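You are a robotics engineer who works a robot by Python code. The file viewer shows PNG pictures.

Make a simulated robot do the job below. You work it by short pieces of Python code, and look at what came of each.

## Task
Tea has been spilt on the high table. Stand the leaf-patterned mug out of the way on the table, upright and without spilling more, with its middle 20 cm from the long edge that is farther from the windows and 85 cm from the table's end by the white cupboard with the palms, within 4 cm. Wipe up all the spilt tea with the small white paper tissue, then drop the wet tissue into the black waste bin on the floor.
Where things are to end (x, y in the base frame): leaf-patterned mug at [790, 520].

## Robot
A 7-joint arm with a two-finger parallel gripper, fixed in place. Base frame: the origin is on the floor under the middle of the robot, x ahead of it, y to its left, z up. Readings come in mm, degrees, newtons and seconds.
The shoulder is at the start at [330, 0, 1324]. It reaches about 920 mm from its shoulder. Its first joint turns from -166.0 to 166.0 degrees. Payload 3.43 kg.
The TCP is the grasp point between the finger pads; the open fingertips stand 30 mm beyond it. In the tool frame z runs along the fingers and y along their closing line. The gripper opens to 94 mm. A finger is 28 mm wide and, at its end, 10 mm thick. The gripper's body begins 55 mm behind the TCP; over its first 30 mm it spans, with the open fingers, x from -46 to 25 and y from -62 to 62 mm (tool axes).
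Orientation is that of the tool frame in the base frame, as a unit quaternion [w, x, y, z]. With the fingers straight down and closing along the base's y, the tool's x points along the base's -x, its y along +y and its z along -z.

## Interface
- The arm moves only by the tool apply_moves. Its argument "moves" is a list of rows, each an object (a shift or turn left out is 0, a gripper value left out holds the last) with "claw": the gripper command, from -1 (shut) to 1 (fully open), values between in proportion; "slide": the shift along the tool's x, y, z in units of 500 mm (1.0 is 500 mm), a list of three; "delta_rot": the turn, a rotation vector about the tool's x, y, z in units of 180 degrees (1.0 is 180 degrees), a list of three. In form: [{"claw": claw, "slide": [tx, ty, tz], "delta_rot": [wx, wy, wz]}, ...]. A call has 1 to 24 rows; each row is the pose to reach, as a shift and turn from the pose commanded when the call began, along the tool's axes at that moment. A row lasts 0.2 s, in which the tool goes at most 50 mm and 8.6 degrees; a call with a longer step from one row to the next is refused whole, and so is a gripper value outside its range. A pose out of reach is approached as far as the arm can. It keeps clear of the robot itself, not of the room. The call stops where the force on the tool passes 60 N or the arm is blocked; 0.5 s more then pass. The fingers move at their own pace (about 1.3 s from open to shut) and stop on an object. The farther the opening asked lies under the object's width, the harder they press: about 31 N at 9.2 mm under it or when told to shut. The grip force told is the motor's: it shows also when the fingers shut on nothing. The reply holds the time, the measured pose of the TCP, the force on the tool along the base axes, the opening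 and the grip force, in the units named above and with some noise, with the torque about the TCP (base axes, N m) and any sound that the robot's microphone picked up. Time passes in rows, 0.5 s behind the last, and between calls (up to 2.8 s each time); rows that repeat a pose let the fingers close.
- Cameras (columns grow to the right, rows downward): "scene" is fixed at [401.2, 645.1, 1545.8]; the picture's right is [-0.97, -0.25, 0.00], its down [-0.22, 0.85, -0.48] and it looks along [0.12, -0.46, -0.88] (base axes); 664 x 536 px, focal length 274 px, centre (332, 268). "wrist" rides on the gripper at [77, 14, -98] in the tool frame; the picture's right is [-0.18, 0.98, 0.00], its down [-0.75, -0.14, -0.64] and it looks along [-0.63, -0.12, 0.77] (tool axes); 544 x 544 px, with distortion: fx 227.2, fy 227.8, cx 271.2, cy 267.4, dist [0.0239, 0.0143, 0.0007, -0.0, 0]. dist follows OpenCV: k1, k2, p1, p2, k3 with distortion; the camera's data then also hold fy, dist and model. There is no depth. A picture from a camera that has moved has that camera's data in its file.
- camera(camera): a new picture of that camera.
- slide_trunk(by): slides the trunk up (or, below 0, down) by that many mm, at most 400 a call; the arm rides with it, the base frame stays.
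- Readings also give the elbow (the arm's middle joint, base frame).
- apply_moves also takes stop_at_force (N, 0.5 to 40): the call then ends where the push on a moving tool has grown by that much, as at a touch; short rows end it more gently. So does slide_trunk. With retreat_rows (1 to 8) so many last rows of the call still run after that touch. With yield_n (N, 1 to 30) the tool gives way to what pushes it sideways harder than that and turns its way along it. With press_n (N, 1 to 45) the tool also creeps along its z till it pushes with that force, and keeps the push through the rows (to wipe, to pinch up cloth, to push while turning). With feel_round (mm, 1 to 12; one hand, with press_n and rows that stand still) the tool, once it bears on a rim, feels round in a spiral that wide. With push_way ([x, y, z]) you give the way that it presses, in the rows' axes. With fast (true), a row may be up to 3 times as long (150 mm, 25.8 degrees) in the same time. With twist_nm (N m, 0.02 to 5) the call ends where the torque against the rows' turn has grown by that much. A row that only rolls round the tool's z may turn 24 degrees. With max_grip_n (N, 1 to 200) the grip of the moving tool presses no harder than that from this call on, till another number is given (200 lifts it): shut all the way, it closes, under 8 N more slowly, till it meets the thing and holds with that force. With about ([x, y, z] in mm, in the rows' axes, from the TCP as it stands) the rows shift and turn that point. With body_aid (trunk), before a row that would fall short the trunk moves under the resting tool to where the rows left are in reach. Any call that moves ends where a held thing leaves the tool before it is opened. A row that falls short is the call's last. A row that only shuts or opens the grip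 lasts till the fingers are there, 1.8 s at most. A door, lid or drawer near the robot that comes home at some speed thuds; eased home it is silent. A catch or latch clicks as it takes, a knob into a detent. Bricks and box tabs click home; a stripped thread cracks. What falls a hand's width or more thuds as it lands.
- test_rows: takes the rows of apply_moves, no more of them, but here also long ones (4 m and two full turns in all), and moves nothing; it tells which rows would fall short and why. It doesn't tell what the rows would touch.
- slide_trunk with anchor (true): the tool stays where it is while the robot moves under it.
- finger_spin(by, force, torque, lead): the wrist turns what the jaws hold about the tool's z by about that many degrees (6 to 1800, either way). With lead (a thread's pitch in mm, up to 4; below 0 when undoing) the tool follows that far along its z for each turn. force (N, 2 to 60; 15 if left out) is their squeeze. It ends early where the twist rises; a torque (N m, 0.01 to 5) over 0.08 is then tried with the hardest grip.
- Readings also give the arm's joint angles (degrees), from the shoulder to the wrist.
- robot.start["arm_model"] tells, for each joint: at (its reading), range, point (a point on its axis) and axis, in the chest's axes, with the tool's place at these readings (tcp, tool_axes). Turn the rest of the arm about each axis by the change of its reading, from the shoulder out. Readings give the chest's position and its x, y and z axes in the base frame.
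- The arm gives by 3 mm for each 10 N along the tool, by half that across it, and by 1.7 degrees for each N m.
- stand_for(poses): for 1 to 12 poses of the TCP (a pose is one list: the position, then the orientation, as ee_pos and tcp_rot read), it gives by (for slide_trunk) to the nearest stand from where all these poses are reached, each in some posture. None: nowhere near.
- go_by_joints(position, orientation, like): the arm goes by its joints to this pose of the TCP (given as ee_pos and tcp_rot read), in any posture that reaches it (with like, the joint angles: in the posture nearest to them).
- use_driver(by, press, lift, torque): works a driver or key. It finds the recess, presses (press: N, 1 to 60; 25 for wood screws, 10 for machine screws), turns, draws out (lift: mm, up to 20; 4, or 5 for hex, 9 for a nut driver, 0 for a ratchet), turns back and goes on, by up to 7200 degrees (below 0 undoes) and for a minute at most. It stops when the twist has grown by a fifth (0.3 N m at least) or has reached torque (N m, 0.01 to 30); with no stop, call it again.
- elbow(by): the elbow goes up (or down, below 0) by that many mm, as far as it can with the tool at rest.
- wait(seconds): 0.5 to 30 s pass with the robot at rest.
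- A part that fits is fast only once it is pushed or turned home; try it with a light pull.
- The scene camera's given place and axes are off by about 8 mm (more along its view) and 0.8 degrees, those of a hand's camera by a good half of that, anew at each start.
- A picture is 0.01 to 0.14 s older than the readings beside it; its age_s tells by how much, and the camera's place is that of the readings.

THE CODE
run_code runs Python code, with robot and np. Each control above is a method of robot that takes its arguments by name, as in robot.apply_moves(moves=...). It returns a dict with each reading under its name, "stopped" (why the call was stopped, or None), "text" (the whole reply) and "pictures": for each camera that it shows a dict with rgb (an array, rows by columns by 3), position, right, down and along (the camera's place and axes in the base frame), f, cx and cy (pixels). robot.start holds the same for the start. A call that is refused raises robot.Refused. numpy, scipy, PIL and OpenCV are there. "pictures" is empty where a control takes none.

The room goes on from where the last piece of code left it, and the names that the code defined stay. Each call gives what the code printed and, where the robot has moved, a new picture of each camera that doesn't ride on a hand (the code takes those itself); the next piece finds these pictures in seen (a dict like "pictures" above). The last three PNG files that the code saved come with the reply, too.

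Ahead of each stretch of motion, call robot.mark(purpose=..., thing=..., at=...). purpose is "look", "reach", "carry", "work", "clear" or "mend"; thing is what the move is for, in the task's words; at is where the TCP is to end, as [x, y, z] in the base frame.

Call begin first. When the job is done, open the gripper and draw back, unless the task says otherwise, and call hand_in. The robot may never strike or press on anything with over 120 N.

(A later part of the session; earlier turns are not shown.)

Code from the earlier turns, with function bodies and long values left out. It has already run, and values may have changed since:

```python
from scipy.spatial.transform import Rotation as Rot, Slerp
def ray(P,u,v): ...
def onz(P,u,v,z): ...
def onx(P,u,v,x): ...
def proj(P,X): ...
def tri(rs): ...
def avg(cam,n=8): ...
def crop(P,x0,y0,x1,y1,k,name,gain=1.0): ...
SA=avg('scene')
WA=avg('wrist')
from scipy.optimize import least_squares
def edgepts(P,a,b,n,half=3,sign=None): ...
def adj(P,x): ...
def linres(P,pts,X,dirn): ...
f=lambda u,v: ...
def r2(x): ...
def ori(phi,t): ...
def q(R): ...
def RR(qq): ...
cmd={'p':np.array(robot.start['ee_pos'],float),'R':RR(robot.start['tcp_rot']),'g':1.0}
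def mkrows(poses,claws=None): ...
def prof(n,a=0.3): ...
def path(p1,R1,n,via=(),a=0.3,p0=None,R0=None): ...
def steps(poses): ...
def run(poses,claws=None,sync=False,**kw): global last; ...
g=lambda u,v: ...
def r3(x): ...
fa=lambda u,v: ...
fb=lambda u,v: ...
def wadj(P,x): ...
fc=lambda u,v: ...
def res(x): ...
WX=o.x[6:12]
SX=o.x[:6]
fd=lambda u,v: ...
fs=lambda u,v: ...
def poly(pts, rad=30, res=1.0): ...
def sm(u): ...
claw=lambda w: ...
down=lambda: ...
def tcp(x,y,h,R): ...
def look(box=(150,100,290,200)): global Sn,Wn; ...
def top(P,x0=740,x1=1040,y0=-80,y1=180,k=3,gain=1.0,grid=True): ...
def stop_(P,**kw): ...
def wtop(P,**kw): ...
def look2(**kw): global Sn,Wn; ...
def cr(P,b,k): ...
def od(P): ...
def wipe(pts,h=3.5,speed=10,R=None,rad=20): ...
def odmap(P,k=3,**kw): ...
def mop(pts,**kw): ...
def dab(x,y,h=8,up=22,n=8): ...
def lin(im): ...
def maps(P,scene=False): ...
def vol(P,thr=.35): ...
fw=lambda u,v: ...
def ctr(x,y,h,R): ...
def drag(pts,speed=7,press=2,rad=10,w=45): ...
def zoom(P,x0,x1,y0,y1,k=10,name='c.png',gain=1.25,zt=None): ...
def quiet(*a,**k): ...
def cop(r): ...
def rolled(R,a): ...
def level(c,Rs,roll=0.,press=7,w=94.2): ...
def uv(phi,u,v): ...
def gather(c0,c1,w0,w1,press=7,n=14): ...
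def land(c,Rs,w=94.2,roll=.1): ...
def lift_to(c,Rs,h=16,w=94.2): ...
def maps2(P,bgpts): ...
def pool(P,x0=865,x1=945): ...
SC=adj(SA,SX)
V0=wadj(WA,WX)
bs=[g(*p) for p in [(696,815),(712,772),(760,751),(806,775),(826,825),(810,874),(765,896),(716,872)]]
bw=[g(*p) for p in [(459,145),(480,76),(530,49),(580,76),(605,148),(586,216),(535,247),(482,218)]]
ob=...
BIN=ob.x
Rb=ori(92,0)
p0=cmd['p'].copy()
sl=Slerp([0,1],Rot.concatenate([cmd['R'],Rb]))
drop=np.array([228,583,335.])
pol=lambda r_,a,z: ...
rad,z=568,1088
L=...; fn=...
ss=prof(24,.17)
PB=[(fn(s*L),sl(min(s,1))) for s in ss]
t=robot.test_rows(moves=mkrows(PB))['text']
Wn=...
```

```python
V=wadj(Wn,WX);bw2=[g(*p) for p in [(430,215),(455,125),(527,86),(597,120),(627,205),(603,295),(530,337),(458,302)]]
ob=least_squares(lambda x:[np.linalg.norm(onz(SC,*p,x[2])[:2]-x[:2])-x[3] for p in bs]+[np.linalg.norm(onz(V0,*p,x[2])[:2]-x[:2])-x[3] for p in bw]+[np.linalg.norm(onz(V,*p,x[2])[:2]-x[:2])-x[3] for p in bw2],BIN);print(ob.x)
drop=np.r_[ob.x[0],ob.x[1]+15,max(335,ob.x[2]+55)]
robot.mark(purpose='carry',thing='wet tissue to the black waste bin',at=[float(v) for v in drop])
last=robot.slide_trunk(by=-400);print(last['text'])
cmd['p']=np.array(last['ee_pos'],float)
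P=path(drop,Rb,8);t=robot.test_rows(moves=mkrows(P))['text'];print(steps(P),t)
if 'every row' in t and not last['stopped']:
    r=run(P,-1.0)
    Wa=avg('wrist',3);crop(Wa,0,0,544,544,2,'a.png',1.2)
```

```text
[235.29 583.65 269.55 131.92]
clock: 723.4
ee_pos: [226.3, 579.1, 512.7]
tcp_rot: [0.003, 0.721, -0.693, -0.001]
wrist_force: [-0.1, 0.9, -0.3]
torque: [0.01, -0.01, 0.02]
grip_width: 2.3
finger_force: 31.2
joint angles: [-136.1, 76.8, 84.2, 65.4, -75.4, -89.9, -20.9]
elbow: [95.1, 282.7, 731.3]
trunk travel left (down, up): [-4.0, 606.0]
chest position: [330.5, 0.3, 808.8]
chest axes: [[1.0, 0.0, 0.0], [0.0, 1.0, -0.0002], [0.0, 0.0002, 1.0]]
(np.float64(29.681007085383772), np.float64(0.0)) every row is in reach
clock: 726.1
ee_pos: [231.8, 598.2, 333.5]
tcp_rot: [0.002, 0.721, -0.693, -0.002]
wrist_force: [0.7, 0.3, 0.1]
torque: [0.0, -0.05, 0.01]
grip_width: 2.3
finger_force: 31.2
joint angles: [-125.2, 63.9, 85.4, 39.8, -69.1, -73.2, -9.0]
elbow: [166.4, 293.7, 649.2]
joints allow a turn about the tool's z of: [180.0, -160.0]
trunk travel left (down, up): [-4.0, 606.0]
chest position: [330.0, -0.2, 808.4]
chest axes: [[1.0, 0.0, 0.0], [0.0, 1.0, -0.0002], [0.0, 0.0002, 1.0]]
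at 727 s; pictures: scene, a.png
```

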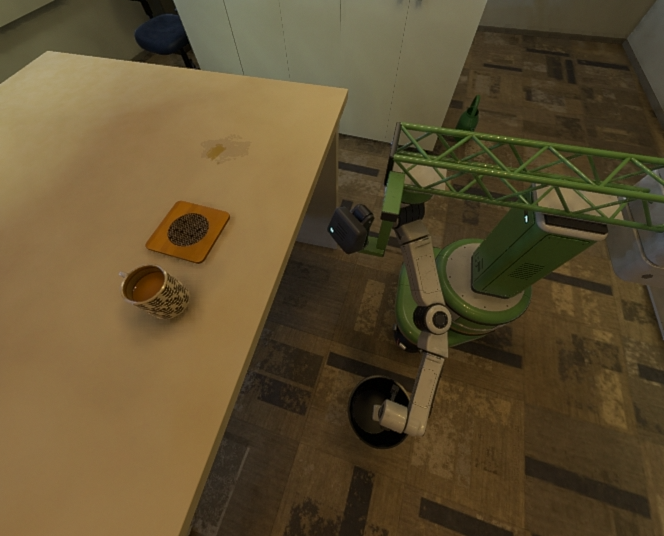

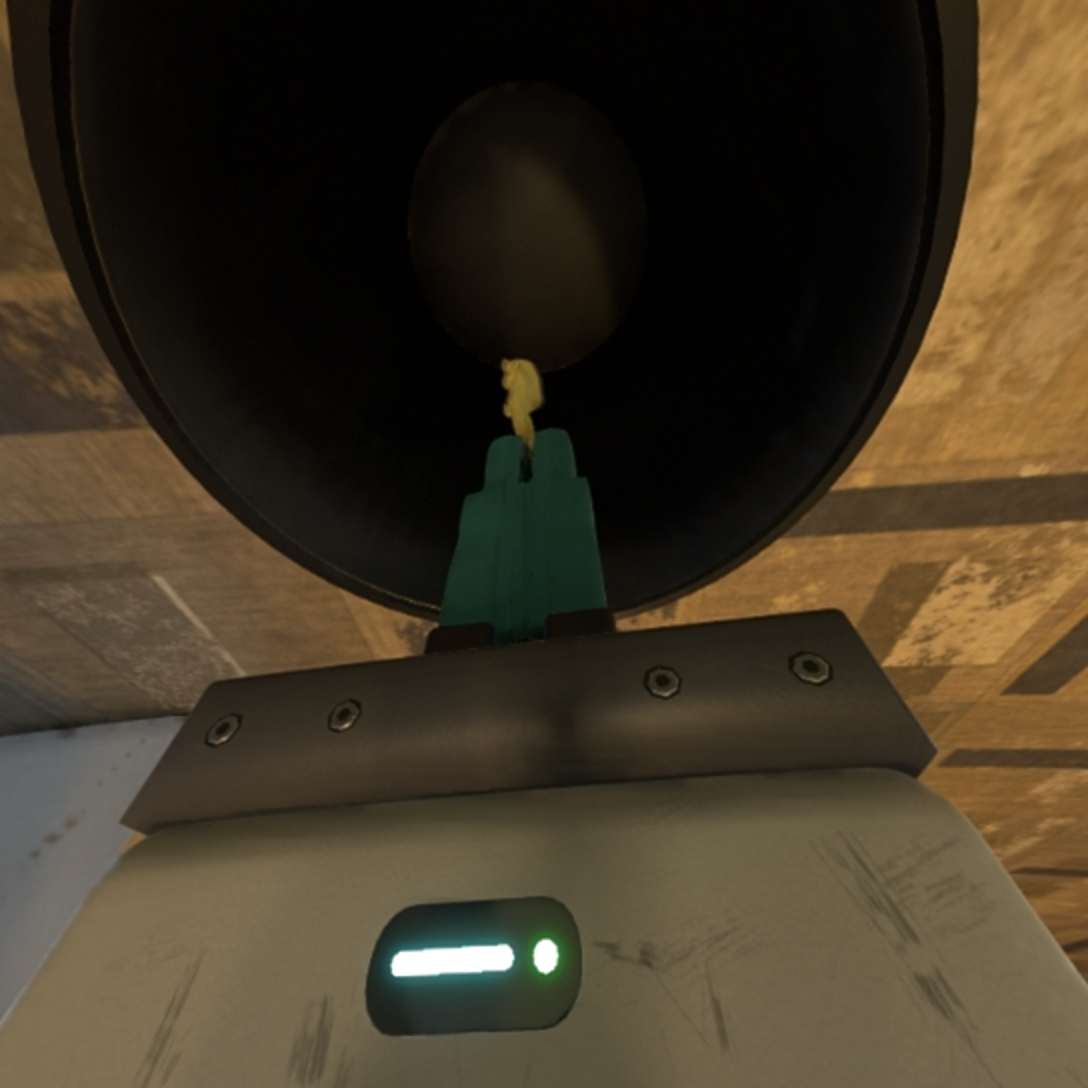

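```python
robot.mark(purpose='clear', thing='wet tissue', at=[float(v) for v in cmd['p']])
r=run([(cmd['p'].copy(),Rb)],1.0)
print(r['text'] if isinstance(r,dict) else r)
Wn=avg('wrist',3); crop(Wn,0,0,544,544,2,'a.png',1.5)
```

```text
clock: 728.5
ee_pos: [232.1, 598.0, 333.4]
tcp_rot: [0.003, 0.721, -0.693, -0.001]
wrist_force: [-0.2, 0.4, 0.4]
mean force: [-0.08, 0.0, -0.03]
torque: [0.01, 0.03, 0.0]
grip_width: 93.8
finger_force: 0.1
joint angles: [-125.2, 63.9, 85.3, 39.8, -69.0, -73.3, -9.0]
elbow: [166.4, 293.7, 649.2]
joints allow a turn about the tool's z of: [180.0, -160.0]
trunk travel left (down, up): [-4.0, 606.0]
chest position: [330.0, -0.2, 808.4]
chest axes: [[1.0, 0.0, 0.0], [0.0, 1.0, -0.0002], [0.0, 0.0002, 1.0]]
clock: 728.5
ee_pos: [232.1, 598.0, 333.4]
tcp_rot: [0.003, 0.721, -0.693, -0.001]
wrist_force: [-0.2, 0.4, 0.4]
mean force: [-0.08, 0.0, -0.03]
torque: [0.01, 0.03, 0.0]
grip_width: 93.8
finger_force: 0.1
joint angles: [-125.2, 63.9, 85.3, 39.8, -69.0, -73.3, -9.0]
elbow: [166.4, 293.7, 649.2]
joints allow a turn about the tool's z of: [180.0, -160.0]
trunk travel left (down, up): [-4.0, 606.0]
chest position: [330.0, -0.2, 808.4]
chest axes: [[1.0, 0.0, 0.0], [0.0, 1.0, -0.0002], [0.0, 0.0002, 1.0]]
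at 729 s; pictures: scene, a.png
```

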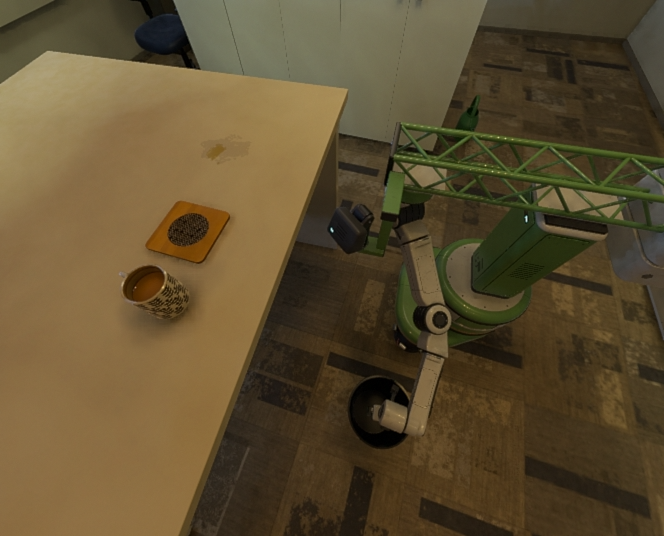

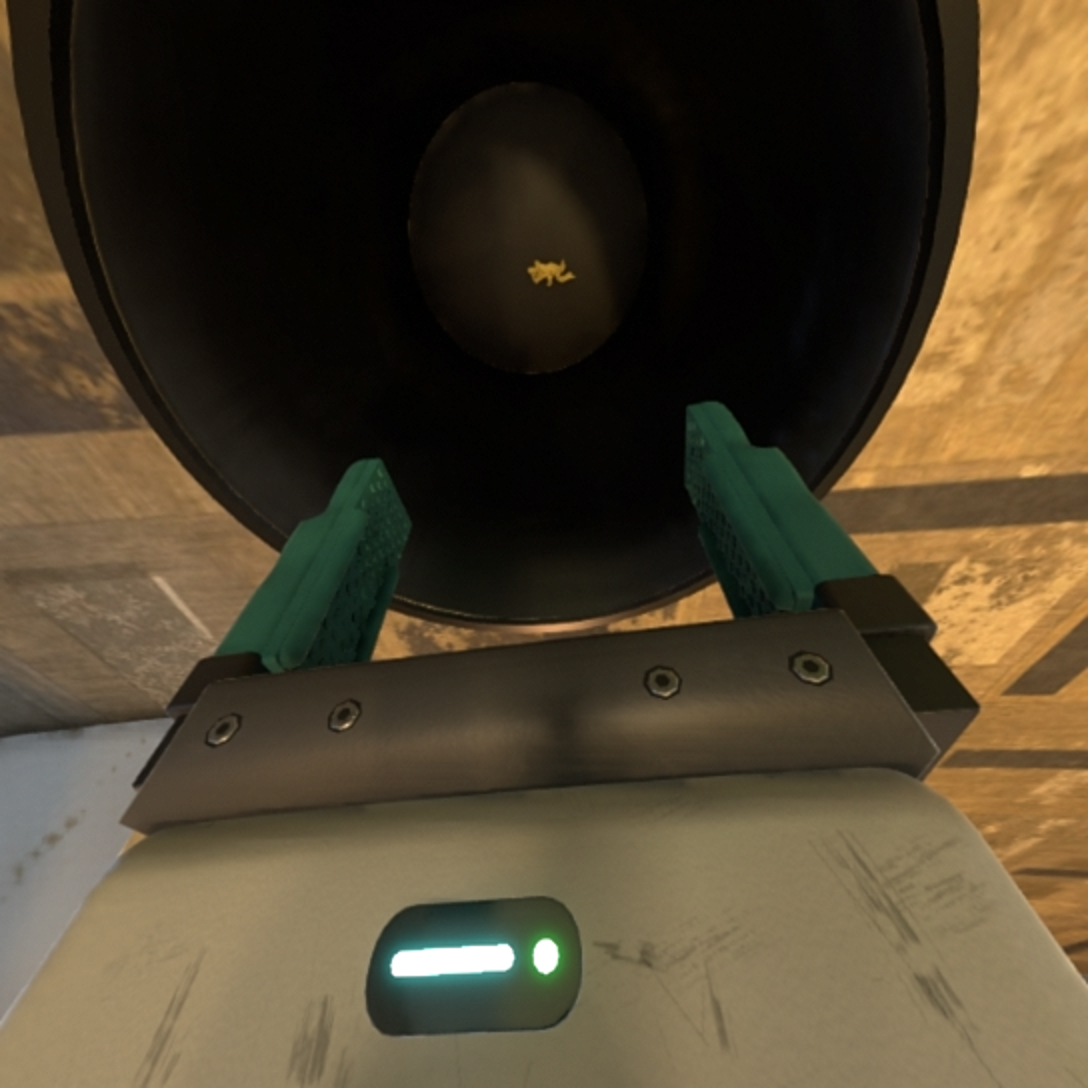

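```python
tgt=cmd['p']+np.array([0,0,220.])
P=path(tgt,Rb,8)
try:
    print(robot.test_rows(moves=mkrows(P))['text'])
except Exception as e:
    print('test',e)
```

```text
every row is in reach
at 729 s; pictures: scene
```

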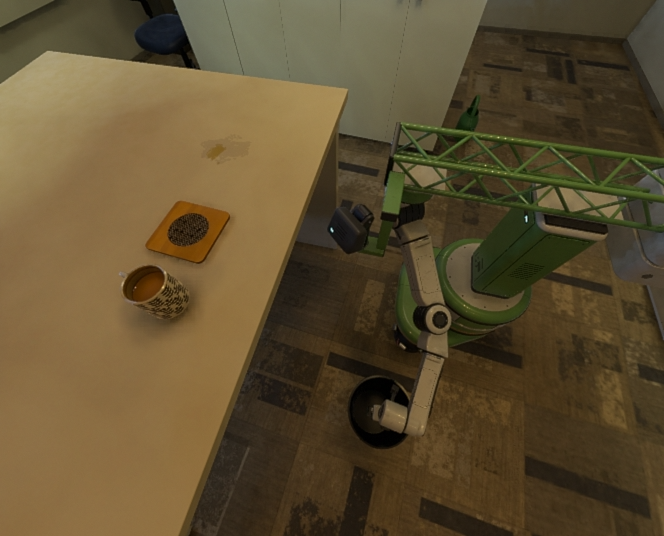

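```python
robot.mark(purpose='clear', thing='black waste bin', at=[float(v) for v in tgt])
r=run(P,1.0)
Wn=avg('wrist',3); crop(Wn,0,0,544,544,2,'a.png',1.5)
S=avg('scene',4); crop(S,90,100,300,340,4,'b.png',1.3)
```

```text
clock: 730.5
ee_pos: [234.1, 599.3, 553.9]
tcp_rot: [0.003, 0.721, -0.693, -0.001]
wrist_force: [-0.1, -0.5, -0.3]
torque: [0.01, 0.0, 0.02]
grip_width: 93.8
finger_force: 0.1
joint angles: [-132.9, 80.0, 81.1, 61.7, -76.7, -93.2, -20.0]
elbow: [107.7, 294.7, 749.9]
joints allow a turn about the tool's z of: [190.0, -150.0]
trunk travel left (down, up): [-4.0, 606.0]
chest position: [330.0, -0.2, 808.8]
chest axes: [[1.0, 0.0, 0.0], [0.0, 1.0, -0.0002], [0.0, 0.0002, 1.0]]
at 731 s; pictures: scene, a.png, b.png
```

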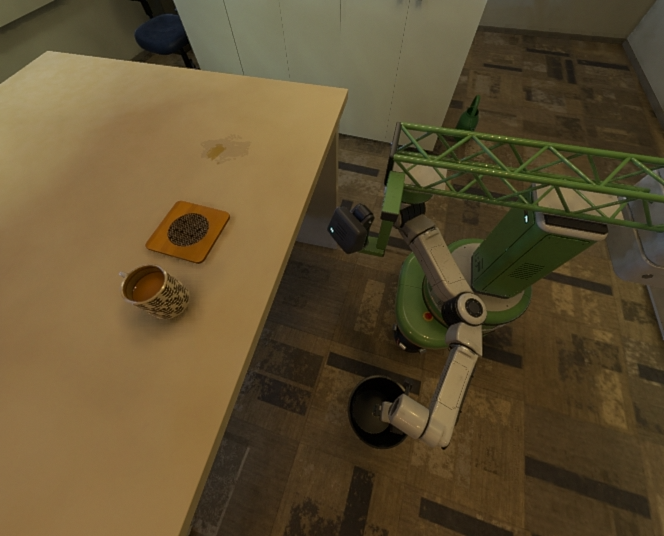

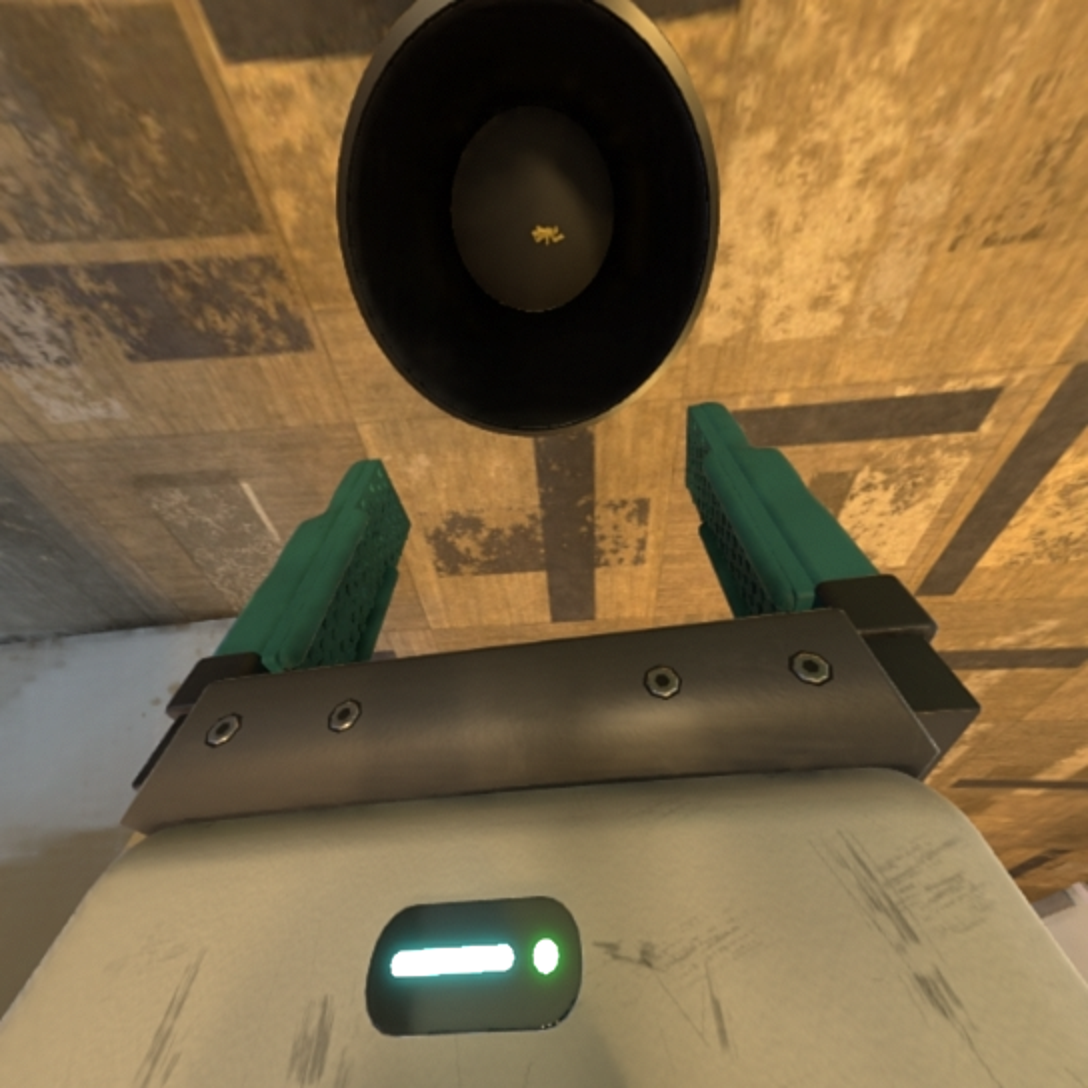

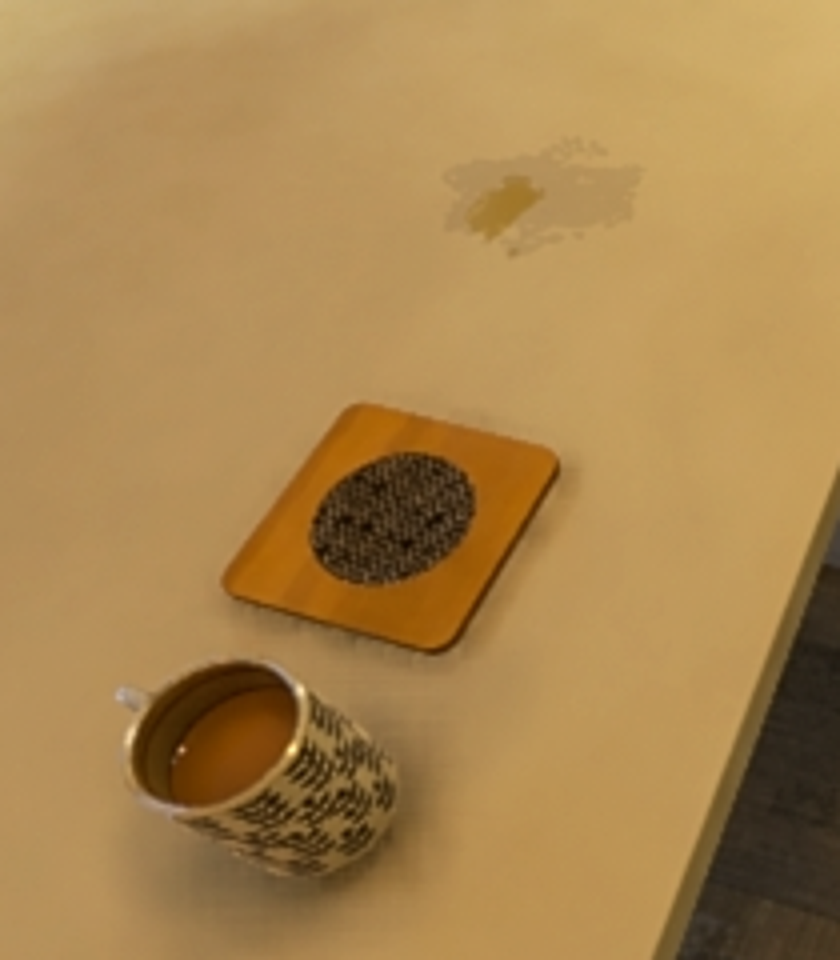

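Request:
hand_in()

```text
Handed in.
```

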